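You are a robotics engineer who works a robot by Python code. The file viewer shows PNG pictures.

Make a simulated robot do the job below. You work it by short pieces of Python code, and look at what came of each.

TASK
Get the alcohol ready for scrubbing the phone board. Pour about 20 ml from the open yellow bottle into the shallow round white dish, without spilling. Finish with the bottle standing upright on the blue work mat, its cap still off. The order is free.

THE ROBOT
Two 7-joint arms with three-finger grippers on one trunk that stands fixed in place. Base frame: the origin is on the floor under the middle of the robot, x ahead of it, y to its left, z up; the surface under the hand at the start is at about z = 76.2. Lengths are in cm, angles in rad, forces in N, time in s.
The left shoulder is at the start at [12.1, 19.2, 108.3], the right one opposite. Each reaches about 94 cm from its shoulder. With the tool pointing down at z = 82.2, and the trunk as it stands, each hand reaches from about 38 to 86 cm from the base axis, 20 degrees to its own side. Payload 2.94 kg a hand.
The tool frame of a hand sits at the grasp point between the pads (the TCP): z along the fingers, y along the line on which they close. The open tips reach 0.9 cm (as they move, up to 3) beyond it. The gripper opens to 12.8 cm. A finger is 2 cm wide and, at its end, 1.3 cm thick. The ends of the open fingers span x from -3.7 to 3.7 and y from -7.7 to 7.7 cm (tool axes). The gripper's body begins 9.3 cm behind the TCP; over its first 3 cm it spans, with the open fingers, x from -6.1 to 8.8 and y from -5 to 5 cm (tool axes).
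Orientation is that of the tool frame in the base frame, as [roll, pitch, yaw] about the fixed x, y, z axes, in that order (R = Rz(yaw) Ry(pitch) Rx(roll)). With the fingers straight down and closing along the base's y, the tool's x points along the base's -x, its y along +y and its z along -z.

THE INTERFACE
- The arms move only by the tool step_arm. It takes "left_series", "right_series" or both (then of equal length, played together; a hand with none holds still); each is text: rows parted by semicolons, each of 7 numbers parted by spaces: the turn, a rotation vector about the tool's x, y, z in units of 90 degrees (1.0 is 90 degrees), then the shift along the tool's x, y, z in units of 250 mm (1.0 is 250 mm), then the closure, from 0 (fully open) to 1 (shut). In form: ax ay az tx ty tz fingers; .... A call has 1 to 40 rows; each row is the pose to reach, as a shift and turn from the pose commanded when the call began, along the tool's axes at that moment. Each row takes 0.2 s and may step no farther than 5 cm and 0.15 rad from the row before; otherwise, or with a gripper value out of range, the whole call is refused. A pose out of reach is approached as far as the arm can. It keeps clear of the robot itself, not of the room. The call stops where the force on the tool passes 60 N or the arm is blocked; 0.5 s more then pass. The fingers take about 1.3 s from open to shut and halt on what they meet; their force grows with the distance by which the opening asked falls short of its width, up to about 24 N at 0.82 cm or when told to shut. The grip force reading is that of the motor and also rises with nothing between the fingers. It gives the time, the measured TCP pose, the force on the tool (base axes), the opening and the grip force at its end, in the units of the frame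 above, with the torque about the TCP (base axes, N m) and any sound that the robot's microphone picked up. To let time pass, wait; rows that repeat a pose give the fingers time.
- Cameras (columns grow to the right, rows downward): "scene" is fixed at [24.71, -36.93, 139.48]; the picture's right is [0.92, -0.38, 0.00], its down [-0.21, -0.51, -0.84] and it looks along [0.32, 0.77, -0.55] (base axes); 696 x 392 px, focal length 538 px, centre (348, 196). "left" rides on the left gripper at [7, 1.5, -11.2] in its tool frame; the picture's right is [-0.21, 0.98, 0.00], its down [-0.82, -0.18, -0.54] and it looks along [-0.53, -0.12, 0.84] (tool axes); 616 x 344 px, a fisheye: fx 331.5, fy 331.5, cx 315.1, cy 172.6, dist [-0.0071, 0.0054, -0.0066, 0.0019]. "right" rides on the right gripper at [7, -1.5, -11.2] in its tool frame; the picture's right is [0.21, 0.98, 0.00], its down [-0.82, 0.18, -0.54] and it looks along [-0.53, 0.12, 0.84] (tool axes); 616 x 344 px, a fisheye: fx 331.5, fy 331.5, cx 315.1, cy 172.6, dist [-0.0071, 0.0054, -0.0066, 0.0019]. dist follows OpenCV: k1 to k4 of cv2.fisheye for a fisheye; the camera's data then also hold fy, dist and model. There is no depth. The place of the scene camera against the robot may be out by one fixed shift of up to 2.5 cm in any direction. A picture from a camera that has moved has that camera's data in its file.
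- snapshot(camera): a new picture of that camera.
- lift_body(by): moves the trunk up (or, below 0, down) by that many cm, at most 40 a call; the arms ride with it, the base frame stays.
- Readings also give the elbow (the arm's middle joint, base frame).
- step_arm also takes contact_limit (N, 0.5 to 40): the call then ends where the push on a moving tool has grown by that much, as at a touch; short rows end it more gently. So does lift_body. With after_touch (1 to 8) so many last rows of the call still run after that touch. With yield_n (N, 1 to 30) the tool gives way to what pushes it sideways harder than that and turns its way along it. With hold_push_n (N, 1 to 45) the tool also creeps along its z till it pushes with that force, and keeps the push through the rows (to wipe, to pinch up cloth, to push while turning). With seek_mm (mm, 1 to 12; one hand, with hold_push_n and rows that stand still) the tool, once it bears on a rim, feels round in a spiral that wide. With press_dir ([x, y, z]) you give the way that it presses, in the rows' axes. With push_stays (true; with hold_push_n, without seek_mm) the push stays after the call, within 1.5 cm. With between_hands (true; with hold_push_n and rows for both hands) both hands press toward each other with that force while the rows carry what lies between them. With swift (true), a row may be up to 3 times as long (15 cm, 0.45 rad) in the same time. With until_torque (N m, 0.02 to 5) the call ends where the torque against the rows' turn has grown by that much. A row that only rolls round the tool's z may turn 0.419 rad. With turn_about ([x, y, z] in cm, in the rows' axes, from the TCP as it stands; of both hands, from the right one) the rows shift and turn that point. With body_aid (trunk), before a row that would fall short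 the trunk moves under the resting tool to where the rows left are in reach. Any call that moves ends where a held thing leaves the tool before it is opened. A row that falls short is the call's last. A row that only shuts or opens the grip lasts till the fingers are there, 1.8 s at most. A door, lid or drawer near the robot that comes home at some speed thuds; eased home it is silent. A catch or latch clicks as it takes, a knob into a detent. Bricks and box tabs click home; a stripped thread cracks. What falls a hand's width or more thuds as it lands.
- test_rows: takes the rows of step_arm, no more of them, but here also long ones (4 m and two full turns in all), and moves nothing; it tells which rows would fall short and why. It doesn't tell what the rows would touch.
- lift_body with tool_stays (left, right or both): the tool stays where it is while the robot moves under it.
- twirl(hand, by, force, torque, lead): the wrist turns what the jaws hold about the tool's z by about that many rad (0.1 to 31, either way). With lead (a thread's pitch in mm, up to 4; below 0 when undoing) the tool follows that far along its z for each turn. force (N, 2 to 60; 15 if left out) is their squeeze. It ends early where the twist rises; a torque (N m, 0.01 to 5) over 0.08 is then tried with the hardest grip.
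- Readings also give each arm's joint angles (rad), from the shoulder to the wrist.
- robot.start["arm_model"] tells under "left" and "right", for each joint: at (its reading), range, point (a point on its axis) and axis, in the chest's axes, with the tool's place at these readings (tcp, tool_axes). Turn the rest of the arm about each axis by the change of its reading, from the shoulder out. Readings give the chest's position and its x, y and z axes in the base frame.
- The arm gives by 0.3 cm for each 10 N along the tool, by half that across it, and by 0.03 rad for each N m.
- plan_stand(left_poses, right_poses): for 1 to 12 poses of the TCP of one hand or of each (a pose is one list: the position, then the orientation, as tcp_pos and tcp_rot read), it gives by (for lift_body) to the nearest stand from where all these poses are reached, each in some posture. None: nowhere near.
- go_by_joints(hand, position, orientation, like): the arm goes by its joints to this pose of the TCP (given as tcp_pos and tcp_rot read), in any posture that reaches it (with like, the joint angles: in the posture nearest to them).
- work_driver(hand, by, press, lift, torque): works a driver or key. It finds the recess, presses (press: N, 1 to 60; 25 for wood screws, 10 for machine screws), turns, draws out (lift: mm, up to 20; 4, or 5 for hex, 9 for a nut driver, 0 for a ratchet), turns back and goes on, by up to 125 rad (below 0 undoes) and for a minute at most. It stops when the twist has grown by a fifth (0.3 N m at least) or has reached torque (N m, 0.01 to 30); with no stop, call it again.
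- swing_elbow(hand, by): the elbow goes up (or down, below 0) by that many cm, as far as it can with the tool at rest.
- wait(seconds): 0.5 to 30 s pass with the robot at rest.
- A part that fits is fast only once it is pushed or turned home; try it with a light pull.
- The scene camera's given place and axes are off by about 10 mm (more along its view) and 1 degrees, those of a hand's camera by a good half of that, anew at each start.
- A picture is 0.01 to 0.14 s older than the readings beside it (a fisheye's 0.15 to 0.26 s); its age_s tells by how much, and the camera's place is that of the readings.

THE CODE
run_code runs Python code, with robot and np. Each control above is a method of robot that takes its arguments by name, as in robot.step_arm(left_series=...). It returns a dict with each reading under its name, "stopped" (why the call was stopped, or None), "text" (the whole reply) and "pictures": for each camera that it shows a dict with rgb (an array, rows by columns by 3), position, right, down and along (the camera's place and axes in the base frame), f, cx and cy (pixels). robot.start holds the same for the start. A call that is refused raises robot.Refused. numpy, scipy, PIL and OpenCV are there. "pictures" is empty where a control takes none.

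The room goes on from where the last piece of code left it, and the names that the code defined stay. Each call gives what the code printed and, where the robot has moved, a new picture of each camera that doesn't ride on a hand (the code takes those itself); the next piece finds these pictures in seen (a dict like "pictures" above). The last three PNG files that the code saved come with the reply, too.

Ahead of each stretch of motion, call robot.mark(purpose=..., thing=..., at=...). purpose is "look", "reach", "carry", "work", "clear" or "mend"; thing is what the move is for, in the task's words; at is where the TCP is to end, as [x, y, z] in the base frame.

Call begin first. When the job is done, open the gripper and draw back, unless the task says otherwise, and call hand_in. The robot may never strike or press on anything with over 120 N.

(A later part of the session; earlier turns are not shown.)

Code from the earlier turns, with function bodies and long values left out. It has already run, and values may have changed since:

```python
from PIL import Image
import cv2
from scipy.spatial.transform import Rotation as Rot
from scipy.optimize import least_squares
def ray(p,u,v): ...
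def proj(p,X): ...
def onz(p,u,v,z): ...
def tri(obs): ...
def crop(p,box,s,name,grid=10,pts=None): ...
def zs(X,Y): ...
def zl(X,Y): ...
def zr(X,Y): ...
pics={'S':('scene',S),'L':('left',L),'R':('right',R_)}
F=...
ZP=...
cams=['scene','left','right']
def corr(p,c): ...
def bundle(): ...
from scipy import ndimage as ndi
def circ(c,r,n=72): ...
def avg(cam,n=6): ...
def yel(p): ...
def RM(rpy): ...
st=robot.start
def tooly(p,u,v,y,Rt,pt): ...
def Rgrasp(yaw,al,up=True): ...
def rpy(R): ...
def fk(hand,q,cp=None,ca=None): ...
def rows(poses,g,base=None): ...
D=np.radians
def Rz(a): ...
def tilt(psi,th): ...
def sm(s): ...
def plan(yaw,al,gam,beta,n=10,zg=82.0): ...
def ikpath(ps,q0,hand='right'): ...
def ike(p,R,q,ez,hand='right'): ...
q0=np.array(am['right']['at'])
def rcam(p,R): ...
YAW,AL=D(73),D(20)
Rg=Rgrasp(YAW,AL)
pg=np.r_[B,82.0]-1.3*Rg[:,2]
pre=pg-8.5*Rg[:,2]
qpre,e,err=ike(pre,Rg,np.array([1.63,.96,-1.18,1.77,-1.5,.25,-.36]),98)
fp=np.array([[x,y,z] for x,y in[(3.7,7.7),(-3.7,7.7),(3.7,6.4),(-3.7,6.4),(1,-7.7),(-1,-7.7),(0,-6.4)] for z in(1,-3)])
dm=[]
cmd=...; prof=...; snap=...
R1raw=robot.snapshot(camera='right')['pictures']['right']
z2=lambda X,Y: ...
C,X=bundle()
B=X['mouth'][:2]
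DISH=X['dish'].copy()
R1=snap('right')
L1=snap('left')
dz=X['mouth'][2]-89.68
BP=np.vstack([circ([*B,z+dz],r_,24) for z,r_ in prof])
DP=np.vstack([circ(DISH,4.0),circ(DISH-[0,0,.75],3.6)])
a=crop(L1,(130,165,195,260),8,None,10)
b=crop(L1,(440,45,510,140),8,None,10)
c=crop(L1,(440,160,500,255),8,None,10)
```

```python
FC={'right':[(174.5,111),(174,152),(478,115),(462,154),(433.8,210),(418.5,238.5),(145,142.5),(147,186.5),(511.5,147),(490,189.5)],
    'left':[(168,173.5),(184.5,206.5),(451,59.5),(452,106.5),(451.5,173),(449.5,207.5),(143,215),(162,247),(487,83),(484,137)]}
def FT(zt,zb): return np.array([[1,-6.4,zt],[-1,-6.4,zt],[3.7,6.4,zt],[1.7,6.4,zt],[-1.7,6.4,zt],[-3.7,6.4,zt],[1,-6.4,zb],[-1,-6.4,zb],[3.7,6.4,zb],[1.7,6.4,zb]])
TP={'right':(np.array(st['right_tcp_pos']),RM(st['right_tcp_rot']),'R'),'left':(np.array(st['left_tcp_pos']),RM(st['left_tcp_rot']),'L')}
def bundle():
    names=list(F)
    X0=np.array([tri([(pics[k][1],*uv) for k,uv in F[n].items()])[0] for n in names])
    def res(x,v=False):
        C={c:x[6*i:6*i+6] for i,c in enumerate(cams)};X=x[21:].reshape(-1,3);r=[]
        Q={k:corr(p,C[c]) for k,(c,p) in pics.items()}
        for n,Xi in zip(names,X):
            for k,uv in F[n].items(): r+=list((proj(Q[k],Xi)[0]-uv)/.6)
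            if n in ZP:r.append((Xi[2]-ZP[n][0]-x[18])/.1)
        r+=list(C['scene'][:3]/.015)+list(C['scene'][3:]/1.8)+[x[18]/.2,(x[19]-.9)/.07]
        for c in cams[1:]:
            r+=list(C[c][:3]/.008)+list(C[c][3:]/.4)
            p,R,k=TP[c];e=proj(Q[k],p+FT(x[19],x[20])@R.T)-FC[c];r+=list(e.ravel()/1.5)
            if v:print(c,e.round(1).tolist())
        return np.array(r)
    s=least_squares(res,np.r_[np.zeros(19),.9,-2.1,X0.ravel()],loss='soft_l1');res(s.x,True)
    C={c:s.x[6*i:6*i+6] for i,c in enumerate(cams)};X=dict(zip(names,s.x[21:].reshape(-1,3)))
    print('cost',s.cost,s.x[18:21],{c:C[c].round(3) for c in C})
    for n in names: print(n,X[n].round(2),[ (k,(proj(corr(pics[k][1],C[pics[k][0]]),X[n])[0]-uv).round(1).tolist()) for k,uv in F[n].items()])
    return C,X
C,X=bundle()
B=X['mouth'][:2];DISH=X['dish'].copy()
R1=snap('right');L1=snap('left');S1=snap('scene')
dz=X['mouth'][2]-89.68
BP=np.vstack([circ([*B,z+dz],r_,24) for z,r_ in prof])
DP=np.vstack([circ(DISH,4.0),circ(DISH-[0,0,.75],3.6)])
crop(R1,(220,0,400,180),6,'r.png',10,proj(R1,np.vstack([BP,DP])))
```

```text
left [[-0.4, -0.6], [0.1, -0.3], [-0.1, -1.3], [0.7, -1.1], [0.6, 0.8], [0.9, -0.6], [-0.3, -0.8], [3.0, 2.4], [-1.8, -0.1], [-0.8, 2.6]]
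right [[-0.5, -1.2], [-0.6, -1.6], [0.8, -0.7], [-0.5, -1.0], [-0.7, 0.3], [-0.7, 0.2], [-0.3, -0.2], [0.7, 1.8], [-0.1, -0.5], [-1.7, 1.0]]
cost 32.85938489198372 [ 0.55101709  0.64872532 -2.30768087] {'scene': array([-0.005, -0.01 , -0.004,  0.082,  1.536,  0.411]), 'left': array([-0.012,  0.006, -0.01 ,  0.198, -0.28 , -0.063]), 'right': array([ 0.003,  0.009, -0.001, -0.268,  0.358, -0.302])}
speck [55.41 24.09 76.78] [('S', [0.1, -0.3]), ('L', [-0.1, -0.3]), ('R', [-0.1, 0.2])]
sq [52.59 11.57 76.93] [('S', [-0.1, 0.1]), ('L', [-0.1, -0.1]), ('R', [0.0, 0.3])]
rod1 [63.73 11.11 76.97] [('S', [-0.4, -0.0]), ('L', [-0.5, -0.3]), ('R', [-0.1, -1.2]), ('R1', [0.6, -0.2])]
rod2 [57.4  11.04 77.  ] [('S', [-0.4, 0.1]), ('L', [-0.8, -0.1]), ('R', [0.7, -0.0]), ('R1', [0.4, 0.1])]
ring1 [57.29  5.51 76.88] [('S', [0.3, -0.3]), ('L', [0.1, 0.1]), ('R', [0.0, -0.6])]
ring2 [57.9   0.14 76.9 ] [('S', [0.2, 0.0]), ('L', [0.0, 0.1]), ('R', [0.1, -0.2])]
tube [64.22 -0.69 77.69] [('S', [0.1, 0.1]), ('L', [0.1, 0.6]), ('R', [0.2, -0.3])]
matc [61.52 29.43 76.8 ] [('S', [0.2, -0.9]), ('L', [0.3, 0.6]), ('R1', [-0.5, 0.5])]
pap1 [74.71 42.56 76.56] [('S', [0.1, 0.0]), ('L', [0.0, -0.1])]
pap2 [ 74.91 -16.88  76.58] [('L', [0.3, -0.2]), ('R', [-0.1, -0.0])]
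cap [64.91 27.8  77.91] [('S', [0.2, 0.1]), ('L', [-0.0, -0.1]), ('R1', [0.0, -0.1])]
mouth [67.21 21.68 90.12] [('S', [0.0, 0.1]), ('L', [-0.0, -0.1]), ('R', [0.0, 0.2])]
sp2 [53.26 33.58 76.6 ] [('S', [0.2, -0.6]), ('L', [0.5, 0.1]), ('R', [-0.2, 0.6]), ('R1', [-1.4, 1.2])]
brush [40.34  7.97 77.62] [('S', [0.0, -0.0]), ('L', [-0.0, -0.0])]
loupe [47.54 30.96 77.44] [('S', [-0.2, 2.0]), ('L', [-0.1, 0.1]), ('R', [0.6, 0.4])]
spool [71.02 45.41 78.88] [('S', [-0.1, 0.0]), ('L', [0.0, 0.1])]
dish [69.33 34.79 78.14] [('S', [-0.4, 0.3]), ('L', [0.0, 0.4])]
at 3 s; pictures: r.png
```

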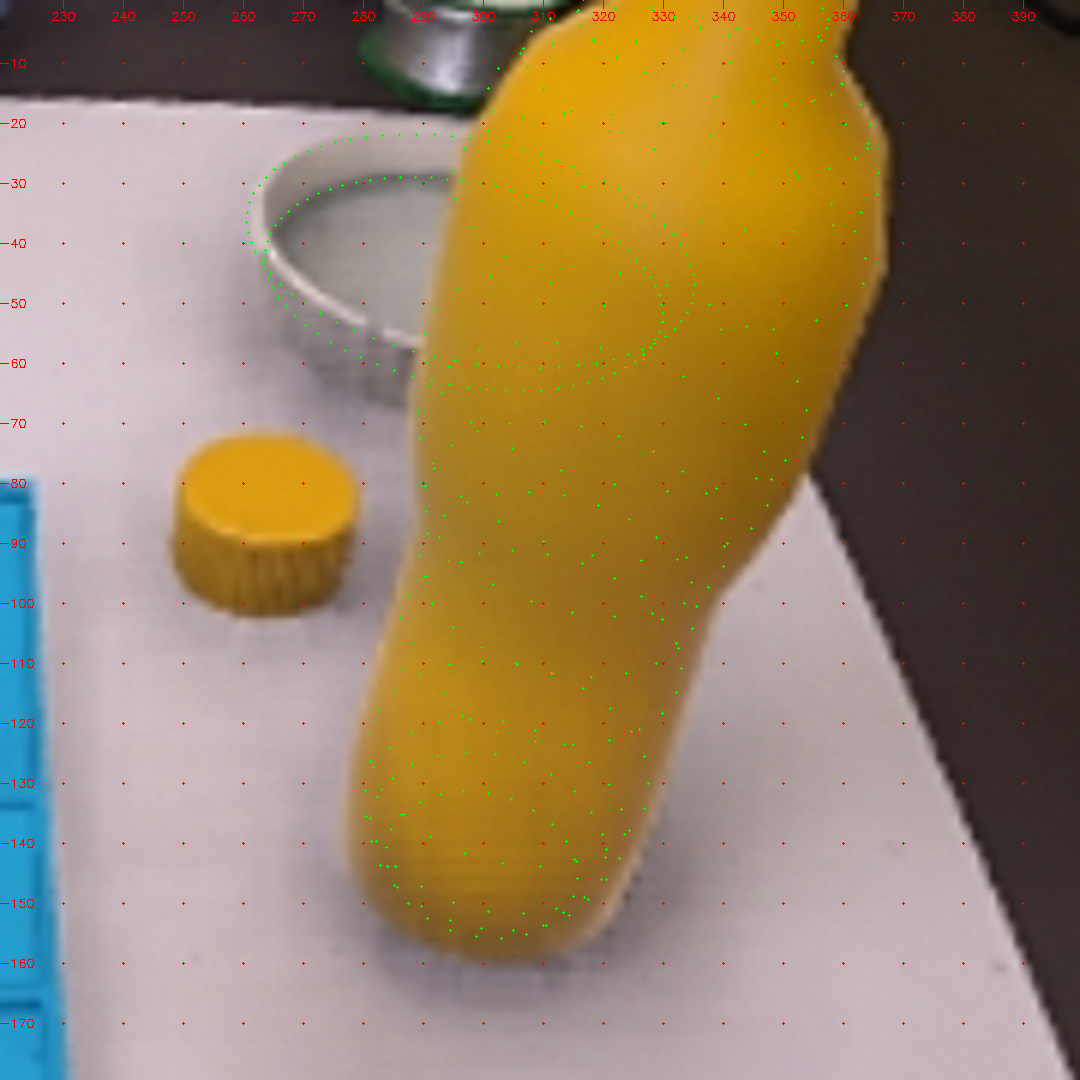

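```python
B=np.array([67.2,21.58]);ZT=76.48
f=np.array([np.cos(YAW),np.sin(YAW),0])
Rg=Rot.from_rotvec(D(2)*f).as_matrix()@Rgrasp(YAW,AL)
print('x axis',Rg[:,0].round(3),'y',Rg[:,1].round(3))
pg=np.r_[B,ZT+6]-1.25*Rg[:,2]
def interp(a,b,s):
    rv=Rot.from_matrix(a[1].T@b[1]).as_rotvec();return (a[0]+(b[0]-a[0])*s,a[1]@Rot.from_rotvec(rv*s).as_matrix())
def show(r): print({k.replace('right_',''):v for k,v in r.items() if k.startswith('right_') or k in('t','stopped') or 'sound' in k})
def go(ps,g,quiet=False,**kw):
    global cmd
    r=robot.step_arm(right_series=rows(ps,g),**kw)
    if r['stopped']: cmd={'p':np.array(r['right_tcp_pos']),'R':RM(r['right_tcp_rot'])}
    else: cmd={'p':np.array(ps[-1][0]),'R':ps[-1][1]}
    if not quiet: show(r)
    return r
ss=sm(np.linspace(0,1,8)[1:])
robot.mark(purpose='reach',thing='open yellow bottle',at=pg.round(1).tolist())
r=go([interp((cmd['p'],cmd['R']),(pg,Rg),s) for s in ss],list(.48*np.linspace(0,1,8)[1:]),contact_limit=None) if False else go([interp((cmd['p'],cmd['R']),(pg,Rg),s) for s in ss],list(.48*np.linspace(0,1,8)[1:]))
print(pg,rpy(Rg))
R2=snap('right');L2=snap('left')
BP=np.vstack([circ([*B,z+ZT-76],r_,24) for z,r_ in prof])
crop(R2,(0,0,616,344),2,'r.png',0,proj(R2,BP))
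crop(L2,(120,100,360,280),5,'l.png',0)
```

```text
x axis [0.131 0.317 0.939] y [ 0.956 -0.292 -0.035]
{'stopped': None, 't': 4.5, 'tcp_pos': [66.82, 20.51, 82.89], 'tcp_rot': [-3.036, -1.219, 1.177], 'ft_force': [-0.6, 0.7, -0.1], 'ft_torque': [0.04, -0.02, -0.01], 'gripper_width': 6.64, 'grasp_force': 0.0, 'joint angles': [1.653, 0.738, -1.175, 1.541, -1.47, 0.29, -0.457], 'elbow': [44.53, -30.15, 95.09]}
[66.87084405 20.45234704 82.90726474] [-3.03984374 -1.22006062  1.17849702]
at 5 s; pictures: scene, r.png, l.png
```

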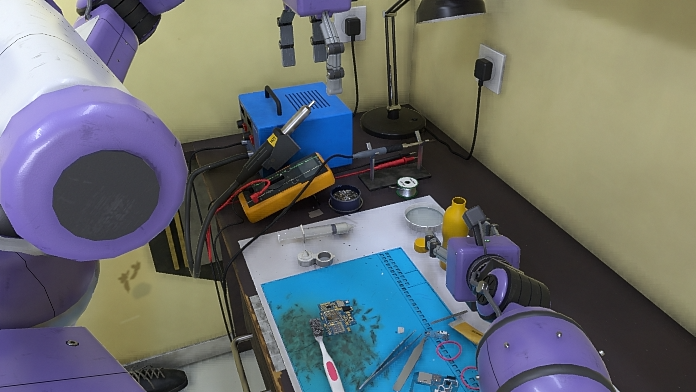

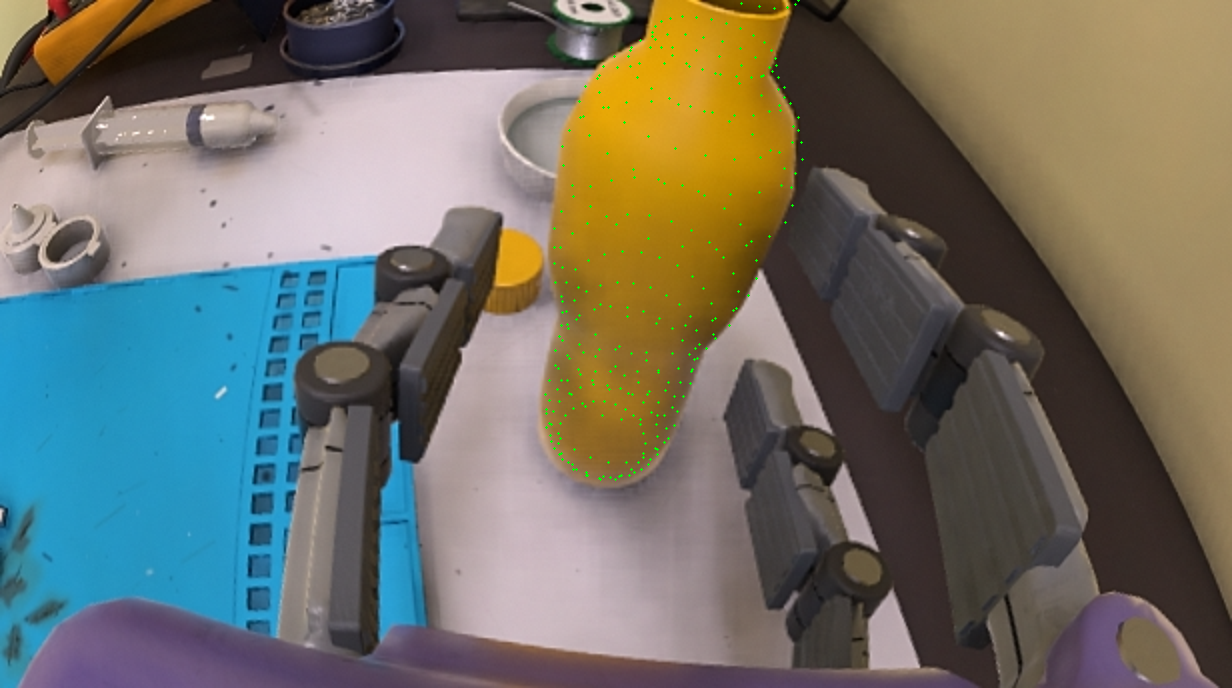

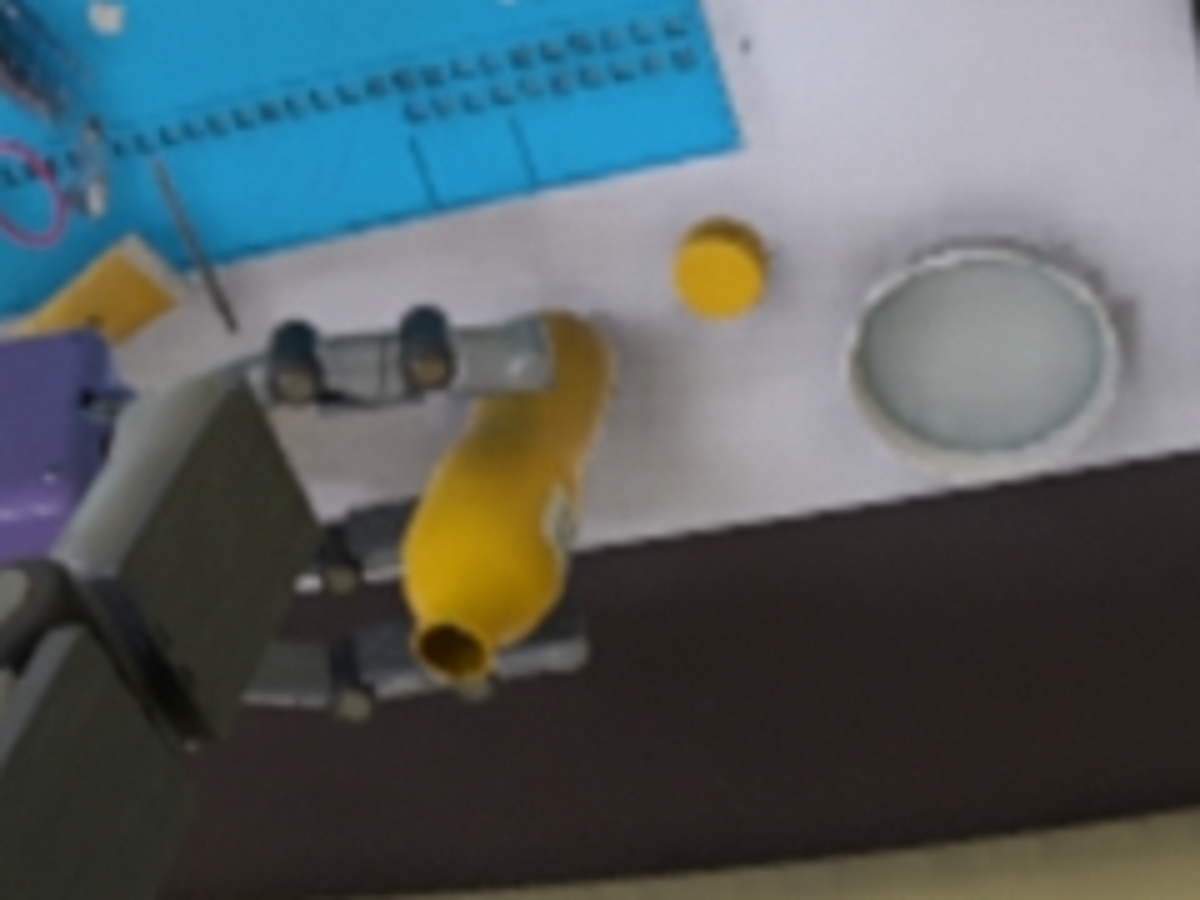

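```python
pt,Rt=np.array(r['right_tcp_pos']),RM(r['right_tcp_rot'])
for uv in [(813,170),(862,208),(749,361),(724,416)]: print(tooly(R2,*z2(*uv),3.32,Rt,pt))
print(tooly(R2,*z2(501,213),-3.32,Rt,pt))
robot.mark(purpose='reach',thing='open yellow bottle',at=pg.round(1).tolist())
r=go([(pg,Rg)]*3,[.63,.69,.74])
R3=snap('right');L3=snap('left')
crop(R3,(0,0,616,344),2,'r.png',0,proj(R3,BP))
crop(L3,(120,100,360,280),5,'l.png',0)
```

```text
[3.66 3.32 2.58]
[ 3.96  3.32 -0.63]
[-1.47  3.32  2.25]
[-3.51  3.32  2.52]
[ 1.34 -3.32  1.82]
{'stopped': None, 't': 6.1, 'tcp_pos': [66.82, 20.5, 82.92], 'tcp_rot': [-3.036, -1.219, 1.175], 'ft_force': [-0.3, -0.1, 0.6], 'mean force': [-0.17, -0.18, -0.02], 'ft_torque': [0.0, 0.0, 0.07], 'gripper_width': 4.17, 'grasp_force': 22.7, 'joint angles': [1.653, 0.738, -1.175, 1.543, -1.47, 0.29, -0.456], 'elbow': [44.27, -30.31, 95.29]}
at 6 s; pictures: scene, r.png, l.png
```

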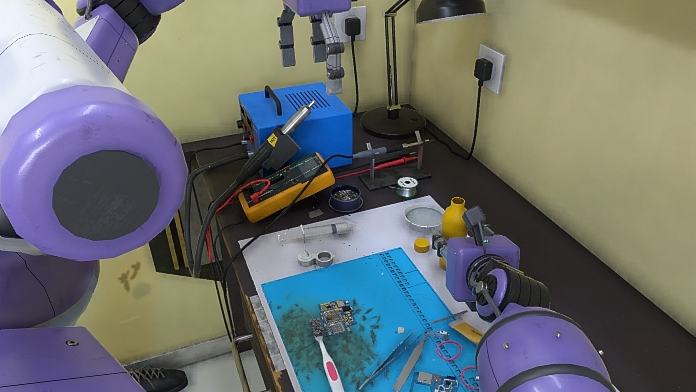

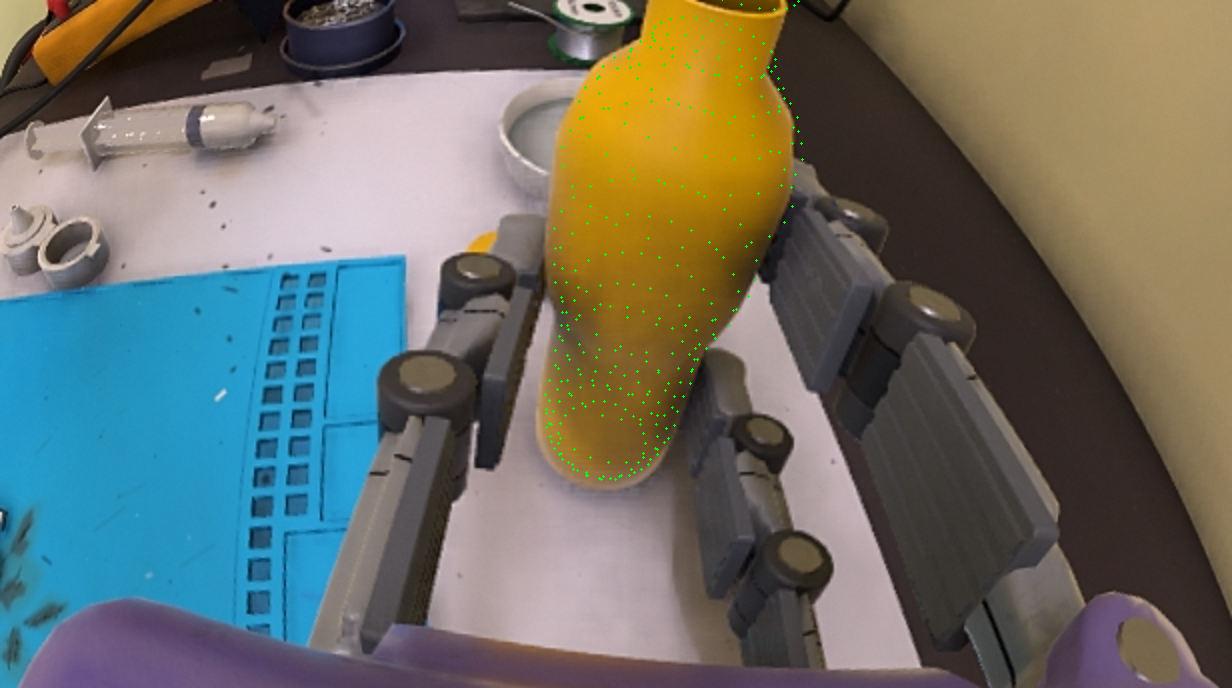

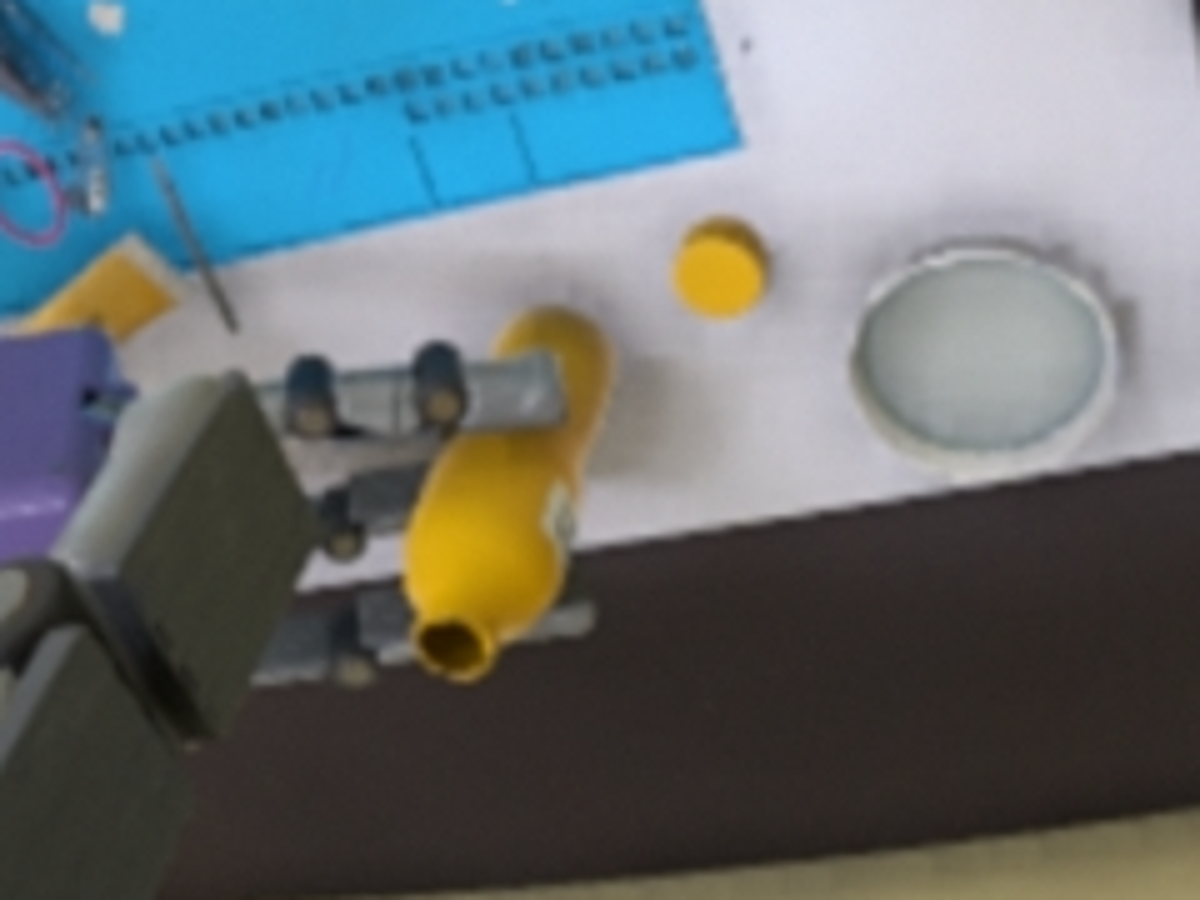

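```python
G=.74
B=np.array([67.1,21.58]);DISH=np.array([69.4,34.8,78.1]);CAP=np.array([64.95,27.8])
PSI=D(135);u=np.array([np.cos(PSI),np.sin(PSI),0])
LIP0=np.r_[B,ZT+13.65]+1.0*u
body=np.vstack([circ([*B,z+ZT-76],np.interp(z,*np.array(prof).T)+.08,24) for z in np.arange(76,89.7,.4)])
hp=[[x,y,z] for x in(-1,1) for y,z in[(-3.4,3),(-2.1,3),(-4,-.5),(-4.4,-4),(-5,-9)]]+[[x,y,z] for x in(-3.7,3.7) for y,z in[(3.4,3),(2.1,3),(4,-.5),(4.4,-4)]]+[[x,y,z] for x in(-6.1,8.8) for y in(-5,5) for z in(-9.3,-14)]
hand=pg+np.array(hp)@Rg.T
allp=np.vstack([body,hand])
def clear(p,R):
    W=p+(allp-pg)@(R@Rg.T).T
    dd=np.hypot(np.maximum(np.linalg.norm(W[:,:2]-DISH[:2],axis=1)-4,0),np.maximum(W[:,2]-DISH[2],0)).min()
    dc=np.hypot(np.maximum(np.linalg.norm(W[:,:2]-CAP,axis=1)-1.4,0),np.maximum(W[:,2]-77.95,0)).min()
    return W[:,2].min()-ZT,dd,dc
def pose_at(th,zl):
    Q=tilt(PSI,D(th));Lp=np.r_[DISH[:2],zl]-.8*u
    return Lp-Q@(LIP0-pg),Q@Rg
TH=np.arange(40,112,2.);ZL=[]
for th in TH:
    zl_=DISH[2]+1.5
    while min(clear(*pose_at(th,zl_)))<1.1: zl_+=.05
    ZL.append(zl_)
ZL=np.maximum(ZL,ndi.gaussian_filter1d(np.array(ZL),1.5,mode='nearest'))
print(dict(zip(TH.tolist(),ZL.round(1).tolist())))
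def pour(th): return pose_at(th,np.interp(th,TH,ZL))
N=15;end=pour(48);path=[]
for i in range(1,N+1):
    t=i/N;s=sm(np.clip((t-.12)/.88,0,1))
    p,R=interp((pg,Rg),end,s);p=p+[0,0,2.8*sm(min(t/.3,1))*(1-s)];path.append((p,R))
print([np.round(clear(*a),1).tolist() for a in path]);print(end[0])
print(robot.test_rows(right_series=rows(path+[pour(t) for t in range(55,111,5)],G))['text'])
```

```text
{40.0: 88.3, 42.0: 88.0, 44.0: 87.7, 46.0: 87.3, 48.0: 87.0, 50.0: 86.6, 52.0: 86.3, 54.0: 85.9, 56.0: 85.5, 58.0: 85.1, 60.0: 84.8, 62.0: 84.4, 64.0: 84.0, 66.0: 83.7, 68.0: 83.4, 70.0: 83.1, 72.0: 82.9, 74.0: 82.6, 76.0: 82.3, 78.0: 82.0, 80.0: 81.7, 82.0: 81.5, 84.0: 81.2, 86.0: 81.0, 88.0: 80.7, 90.0: 80.5, 92.0: 80.3, 94.0: 80.2, 96.0: 80.0, 98.0: 79.9, 100.0: 79.8, 102.0: 79.7, 104.0: 79.7, 106.0: 79.6, 108.0: 79.6, 110.0: 79.6}
[[0.4, 7.6, 3.4], [1.2, 7.6, 3.5], [2.0, 7.6, 3.7], [2.4, 7.4, 3.8], [2.3, 6.9, 3.8], [2.0, 6.3, 3.9], [1.7, 5.8, 4.2], [1.5, 5.1, 3.9], [1.3, 4.1, 4.0], [1.1, 3.3, 4.5], [1.1, 2.6, 4.5], [1.1, 2.3, 4.6], [1.1, 2.1, 4.9], [1.1, 2.0, 5.1], [1.1, 2.0, 5.1]]
[73.85645643 28.98673465 83.38233628]
right hand would fall short: row 25, 26, 27 (row 25: the arm would meet the robot's body; short by 0.5 cm and 0.105 rad; another posture of the arm reaches the last pose; with body_aid the robot looks for a place from which the rows are in reach)
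at 6 s; pictures: scene
```

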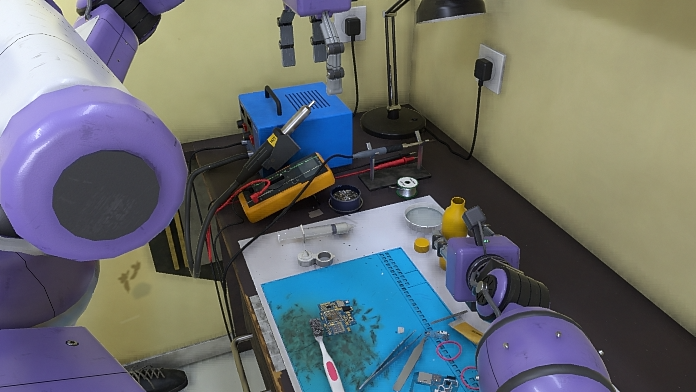

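```python
S3=snap('scene')
path=[]
for i in range(1,N+1):
    t=i/N;s=sm(np.clip((t-.12)/.88,0,1))
    p,R=interp((pg,Rg),end,s);p=p+[0,0,3.2*sm(min(t/.33,1))*(1-s*s)];path.append((p,R))
robot.mark(purpose='carry',thing='open yellow bottle',at=end[0].round(1).tolist())
r=go(path,G)
w0=robot.wait(seconds=3);print(w0['text'])
R4=snap('right');L4=snap('left');S4=snap('scene')
crop(R4,(0,0,616,344),2,'r.png',0)
crop(L4,(200,100,400,260),6,'l.png',0)
crop(S4,(360,130,540,290),6,'a.png',0)
```

```text
{'stopped': None, 't': 9.4, 'tcp_pos': [73.99, 29.06, 83.38], 'tcp_rot': [2.302, -0.559, 1.972], 'ft_force': [0.7, -0.2, -1.4], 'ft_torque': [-0.01, 0.01, 0.01], 'gripper_width': 4.17, 'grasp_force': 23.5, 'joint angles': [1.97, 0.436, -1.381, 1.264, -2.36, 0.604, -0.079], 'elbow': [48.45, -16.53, 102.05]}
t: 12.4
left_tcp_pos: [50.02, 38.27, 107.93]
left_tcp_rot: [-3.141, 0.001, -3.141]
left_ft_force: [-0.2, 0.6, -0.4]
left_mean force: [0.1, 0.03, 0.0]
left_ft_torque: [0.02, 0.0, 0.02]
left_gripper_width: 12.81
left_grasp_force: 0.0
left_joint angles: [1.573, 1.778, -0.419, 1.796, 1.895, -2.007, 0.599]
left_elbow: [23.18, 52.82, 116.48]
right_tcp_pos: [73.95, 29.07, 83.39]
right_tcp_rot: [2.302, -0.559, 1.971]
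right_ft_force: [0.4, -0.2, -1.2]
right_mean force: [-0.11, 0.11, -0.84]
right_ft_torque: [-0.01, 0.0, -0.02]
right_gripper_width: 4.17
right_grasp_force: 23.2
right_joint angles: [1.97, 0.438, -1.381, 1.265, -2.36, 0.602, -0.079]
right_elbow: [48.45, -16.53, 102.05]
trunk travel left (down, up): [-29.1, 25.6]
chest position: [7.53, -0.08, 108.91]
chest axes: [[0.8199, 0.0, -0.5726], [0.0, 1.0, 0.0], [0.5726, 0.0, 0.8199]]
at 12 s; pictures: scene, r.png, l.png, a.png
```

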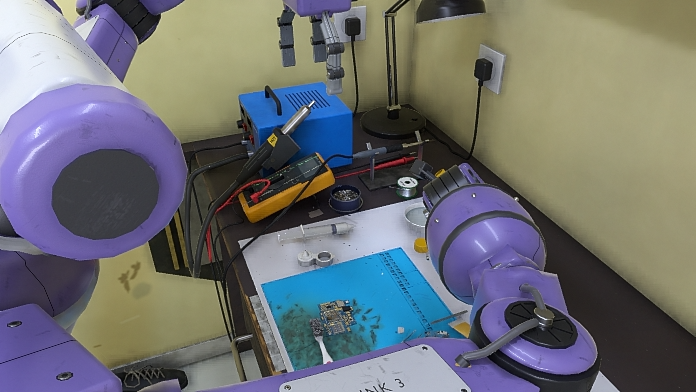

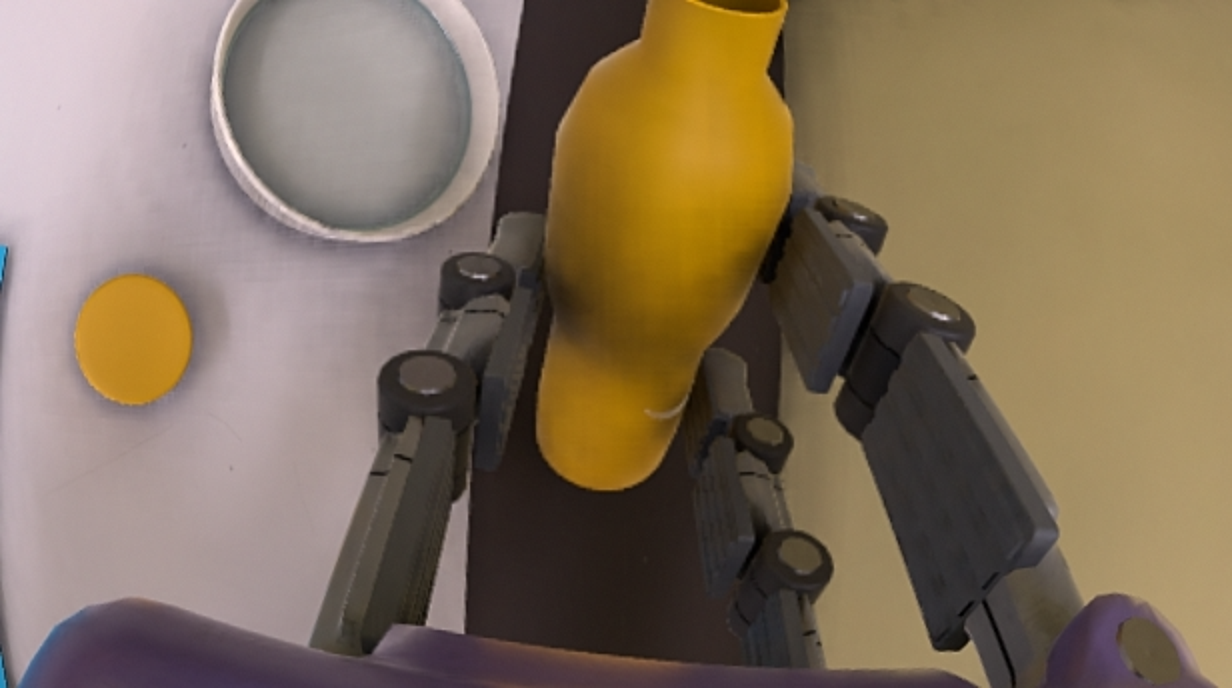

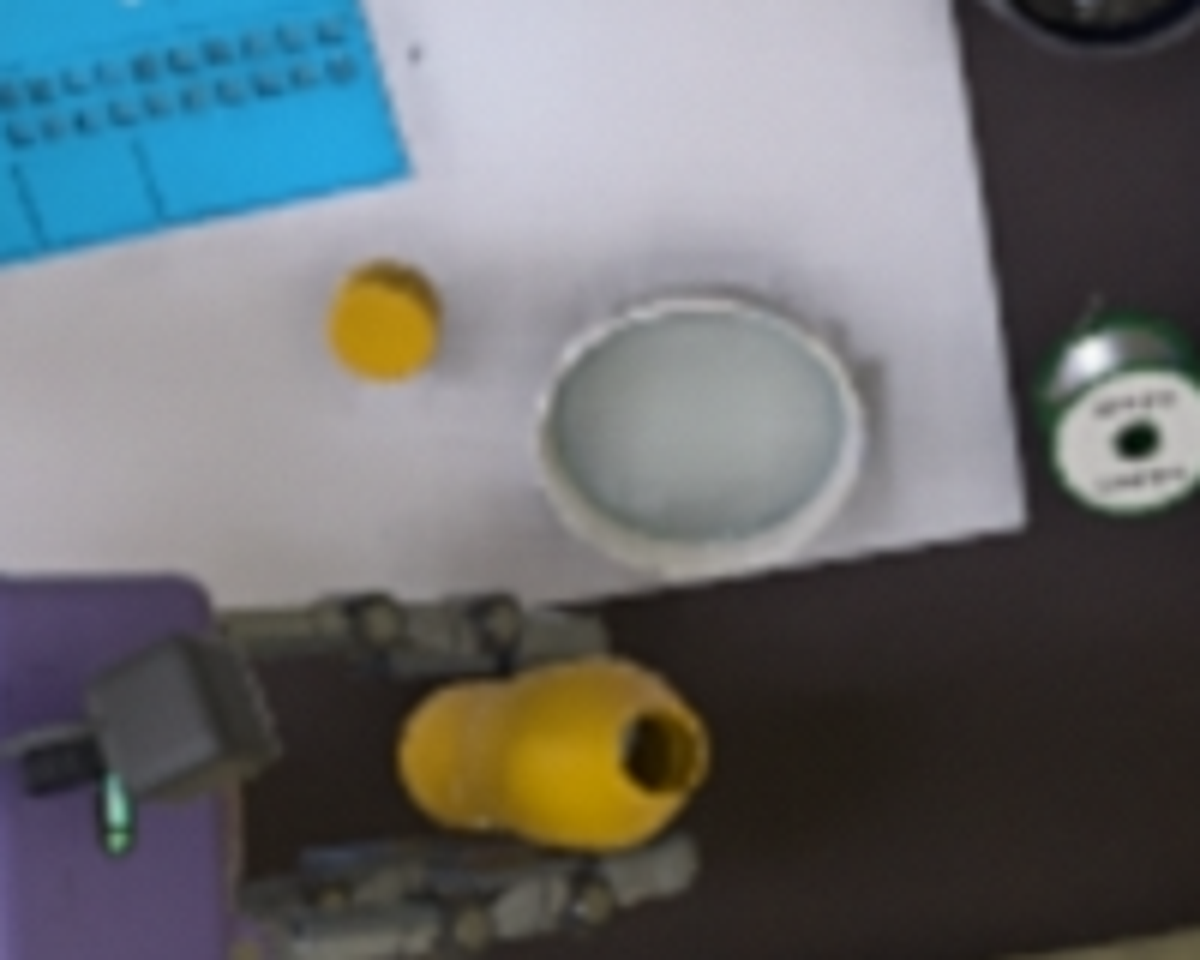

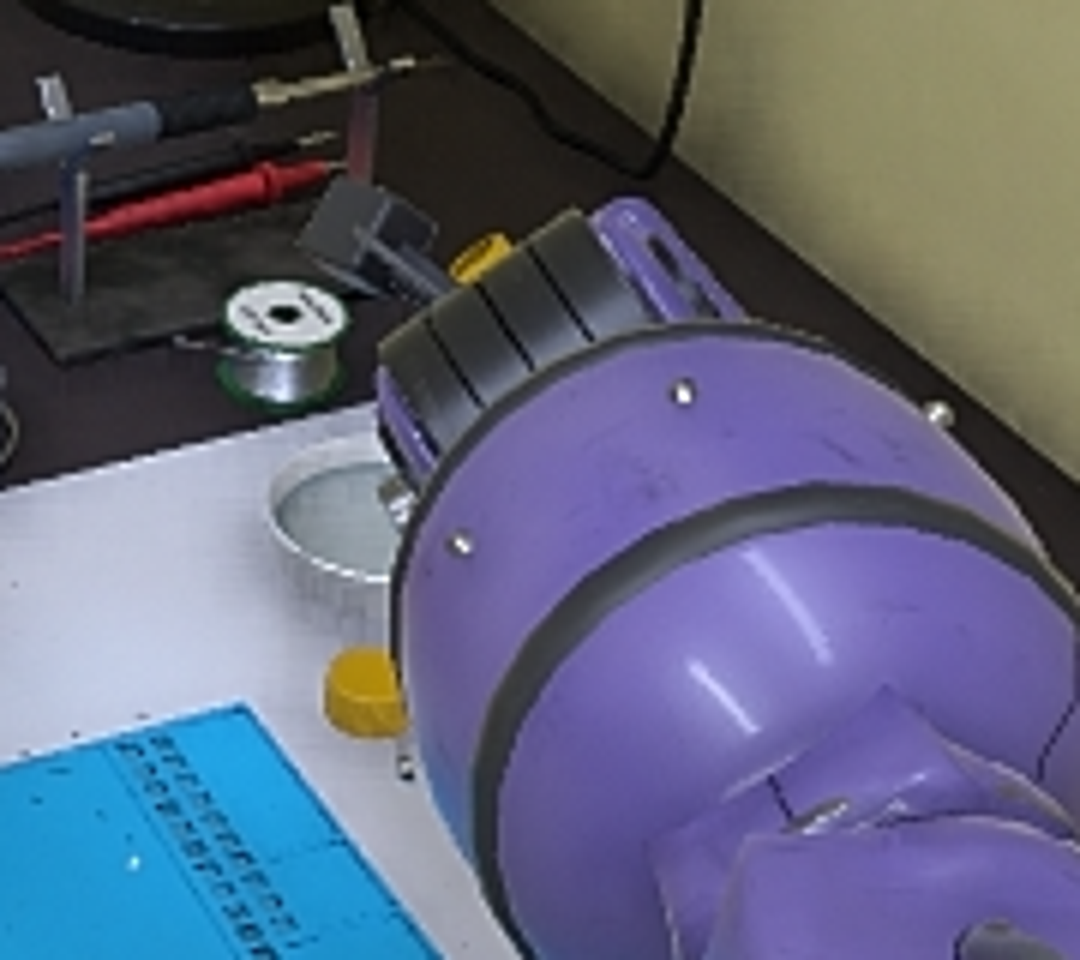

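```python
DP=np.vstack([circ(DISH,4.0),circ(DISH-[0,0,.75],3.6)])
crop(R4,(95,0,265,130),7,'r.png',10,proj(R4,DP))
crop(R2,(240,25,310,110),10,'a.png',10,proj(R2,DP))
pt,Rt=np.array(w0['right_tcp_pos']),RM(w0['right_tcp_rot'])
mouthc=circ([*B,ZT+13.65],1.0,24);W=pt+(mouthc-pg)@(Rt@Rg.T).T
print('lip',pt+Rt@Rg.T@(LIP0-pg))
crop(L4,(260,135,360,250),9,'l.png',10,proj(L4,np.vstack([DP,W])))
```

```text
lip [70.06630706 34.32180185 87.00914235]
at 12 s; pictures: r.png, a.png, l.png
```

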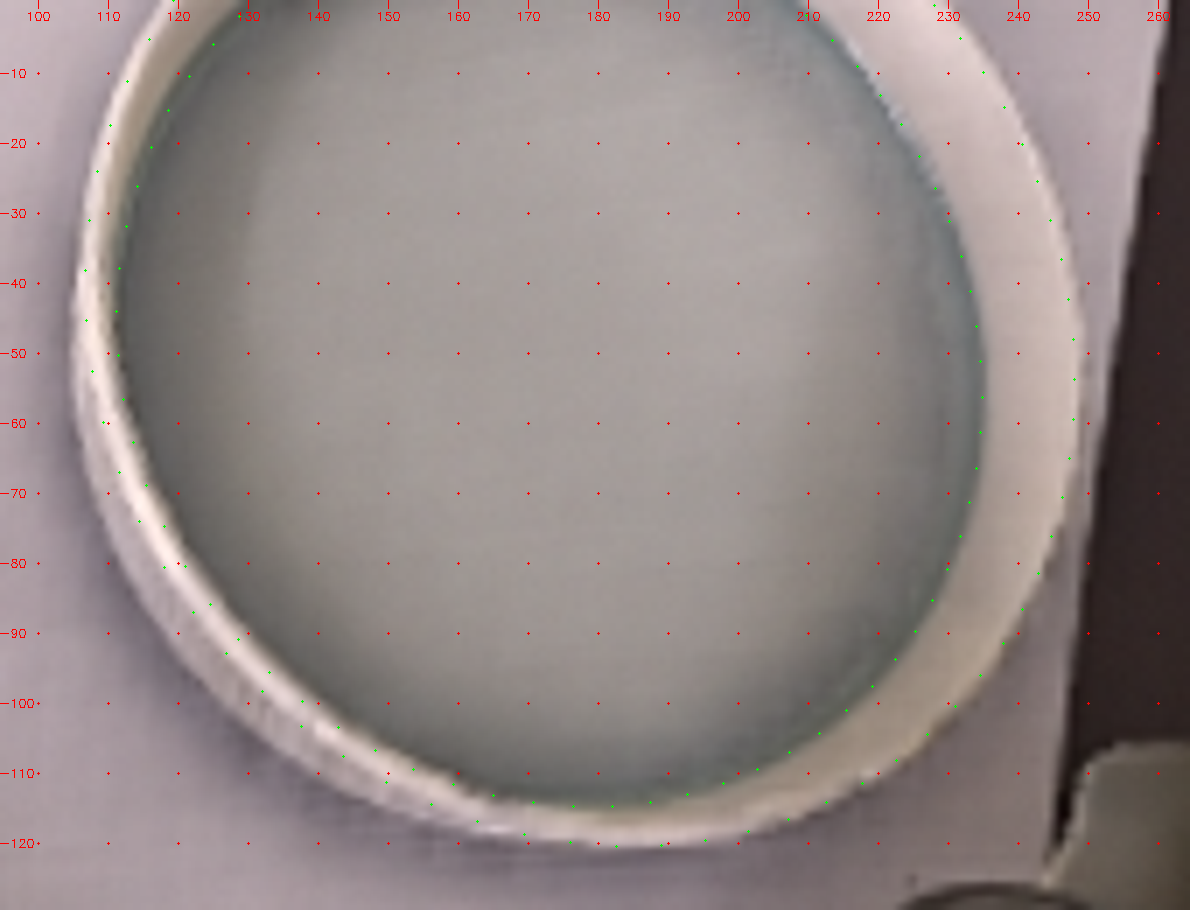

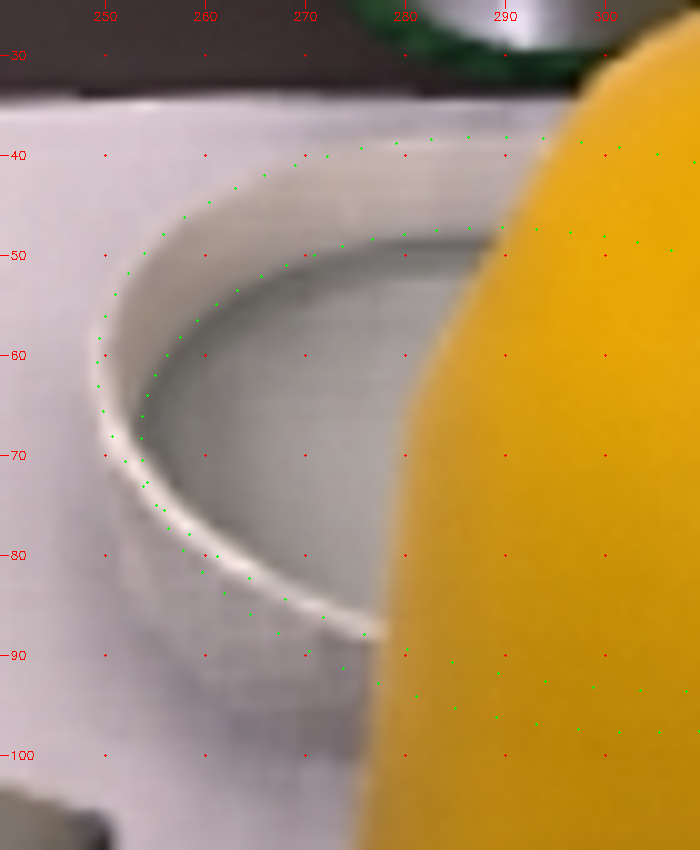

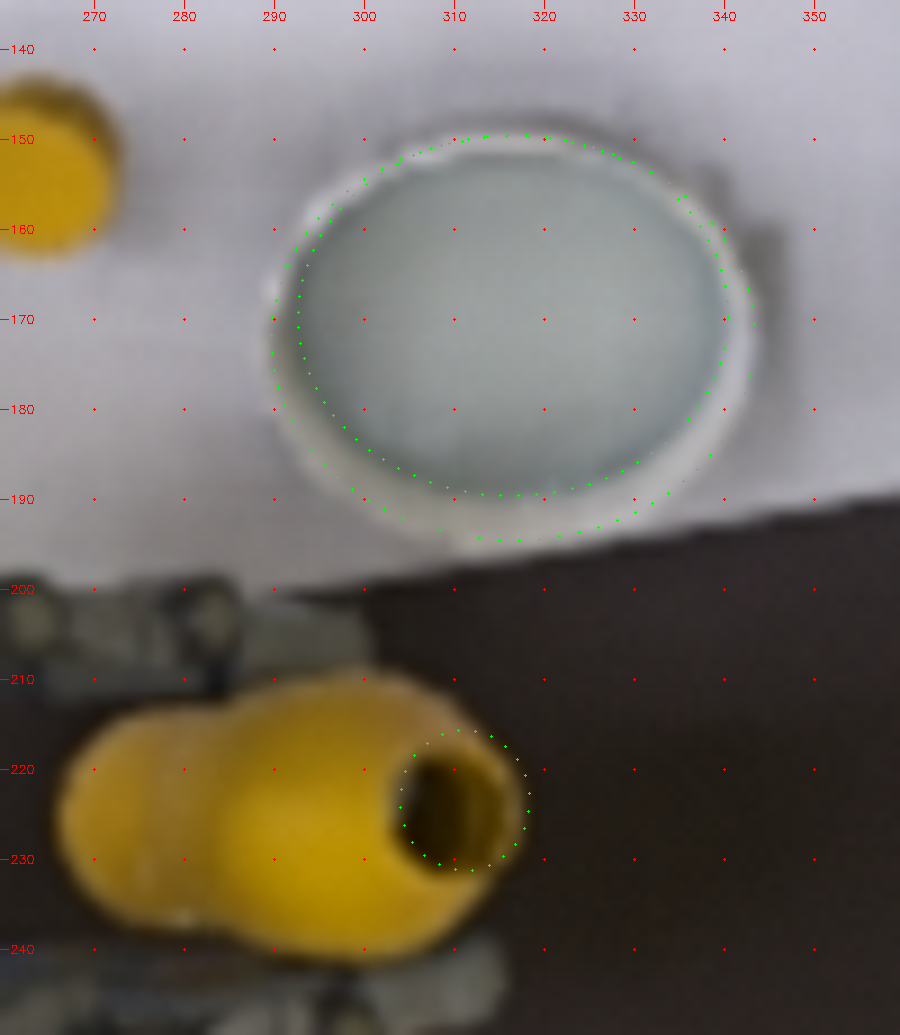

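```python
Z0=DISH[2]-.77
HS=np.arange(-.6,1.1,.02);PH=np.arange(-180,180,3.)
def unwrap(p):
    ph,h=np.meshgrid(D(PH),HS);rr=3.62+.25*h
    W=np.stack([DISH[0]+rr*np.cos(ph),DISH[1]+rr*np.sin(ph),Z0+h],-1).reshape(-1,3);uv=proj(p,W)
    a=np.stack([ndi.map_coordinates(p['rgb'][...,k].astype(float),[uv[:,1],uv[:,0]],order=3,cval=0) for k in range(3)],-1)
    return a.reshape(len(HS),len(PH),3).clip(0,255)
def edge(U,a0,a1,lo=-.25,hi=.75):
    m=(PH>=a0)&(PH<a1);pr_=U[:,m].mean(1)
    if (U[:,m].sum(-1)==0)[(HS>lo-.1)&(HS<hi)].any(): return np.nan
    g=ndi.gaussian_filter1d(pr_[:,0],3,order=1);k=np.where((HS>lo)&(HS<hi))[0];i=k[np.argmax(g[k])]
    d=(g[i-1]-g[i+1])/(2*(g[i-1]-2*g[i]+g[i+1])+1e-9)
    return round(float(HS[i]+.02*np.clip(d,-1,1)),3)
SEC={'left':[(a,a+18) for a in range(-72,72,18)],'right':[(a,a+15) for a in range(-45,75,15)],'scene':[(a,a+20) for a in range(40,140,20)]}
def gauge(c,p): U=unwrap(p);return [edge(U,*s) for s in SEC[c]]
for c,p in(('left',L2),('left',L3),('left',L4),('right',R4),('scene',S3),('scene',S4)): print(c,gauge(c,p))
def panel(Lp,Rp,Sp,name='p.png'):
    a=crop(Lp,(270,135,360,225),6,None,0);b=crop(Rp,(110,0,410,180),3,None,0);c=crop(Sp,(390,180,450,240),9,None,0)
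    top=np.hstack([a,b,c])
    U=np.hstack([cv2.resize(unwrap(p)[::-1].astype(np.uint8),(660,255),interpolation=cv2.INTER_LINEAR) for p in(Lp,Rp,Sp)])
    for h in(0,.47):
        y=int((HS[-1]-h)/.02*3+1);U[y,::8]=(255,0,0)
    Image.fromarray(np.vstack([top,U])).save(name)
panel(L4,R4,S4)
gx,gy,gz=np.meshgrid(np.arange(-2.2,2.2,.05)+.025,np.arange(-2.2,2.2,.05)+.025,np.arange(.15,13.65,.05),indexing='ij')
ins=np.hypot(gx,gy)<np.interp(gz+76,*np.array(prof).T)-.04
vx,vz=gx[ins],gz[ins]
def cap_(th,head=0):
    t=D(th);return float(((vz-13.65)*np.cos(t)-(vx-.88)*np.sin(t)<head).sum()*.05**3)
print(ins.sum()*.05**3,{t:(round(cap_(t)),round(cap_(t,.3))) for t in range(50,100,2)})
```

```text
left [0.34, 0.243, 0.185, 0.103, 0.127, 0.083, 0.103, 0.114]
left [0.288, 0.227, 0.182, 0.074, 0.142, 0.069, 0.107, 0.1]
left [0.305, 0.219, 0.176, 0.088, 0.152, 0.111, 0.116, 0.064]
right [0.047, 0.045, 0.046, 0.054, 0.061, 0.061, -0.003, nan]
scene [0.022, 0.076, 0.047, 0.064, 0.091]
scene [0.279, 0.073, 0.051, 0.066, 0.094]
127.25450000000004 {50: (122, 125), 52: (122, 124), 54: (121, 124), 56: (119, 123), 58: (118, 122), 60: (117, 121), 62: (115, 119), 64: (113, 118), 66: (111, 116), 68: (108, 114), 70: (105, 111), 72: (101, 108), 74: (97, 105), 76: (93, 101), 78: (86, 96), 80: (78, 90), 82: (68, 81), 84: (57, 70), 86: (46, 59), 88: (35, 48), 90: (24, 37), 92: (16, 27), 94: (10, 19), 96: (7, 13), 98: (5, 10)}
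at 12 s; pictures: p.png
```

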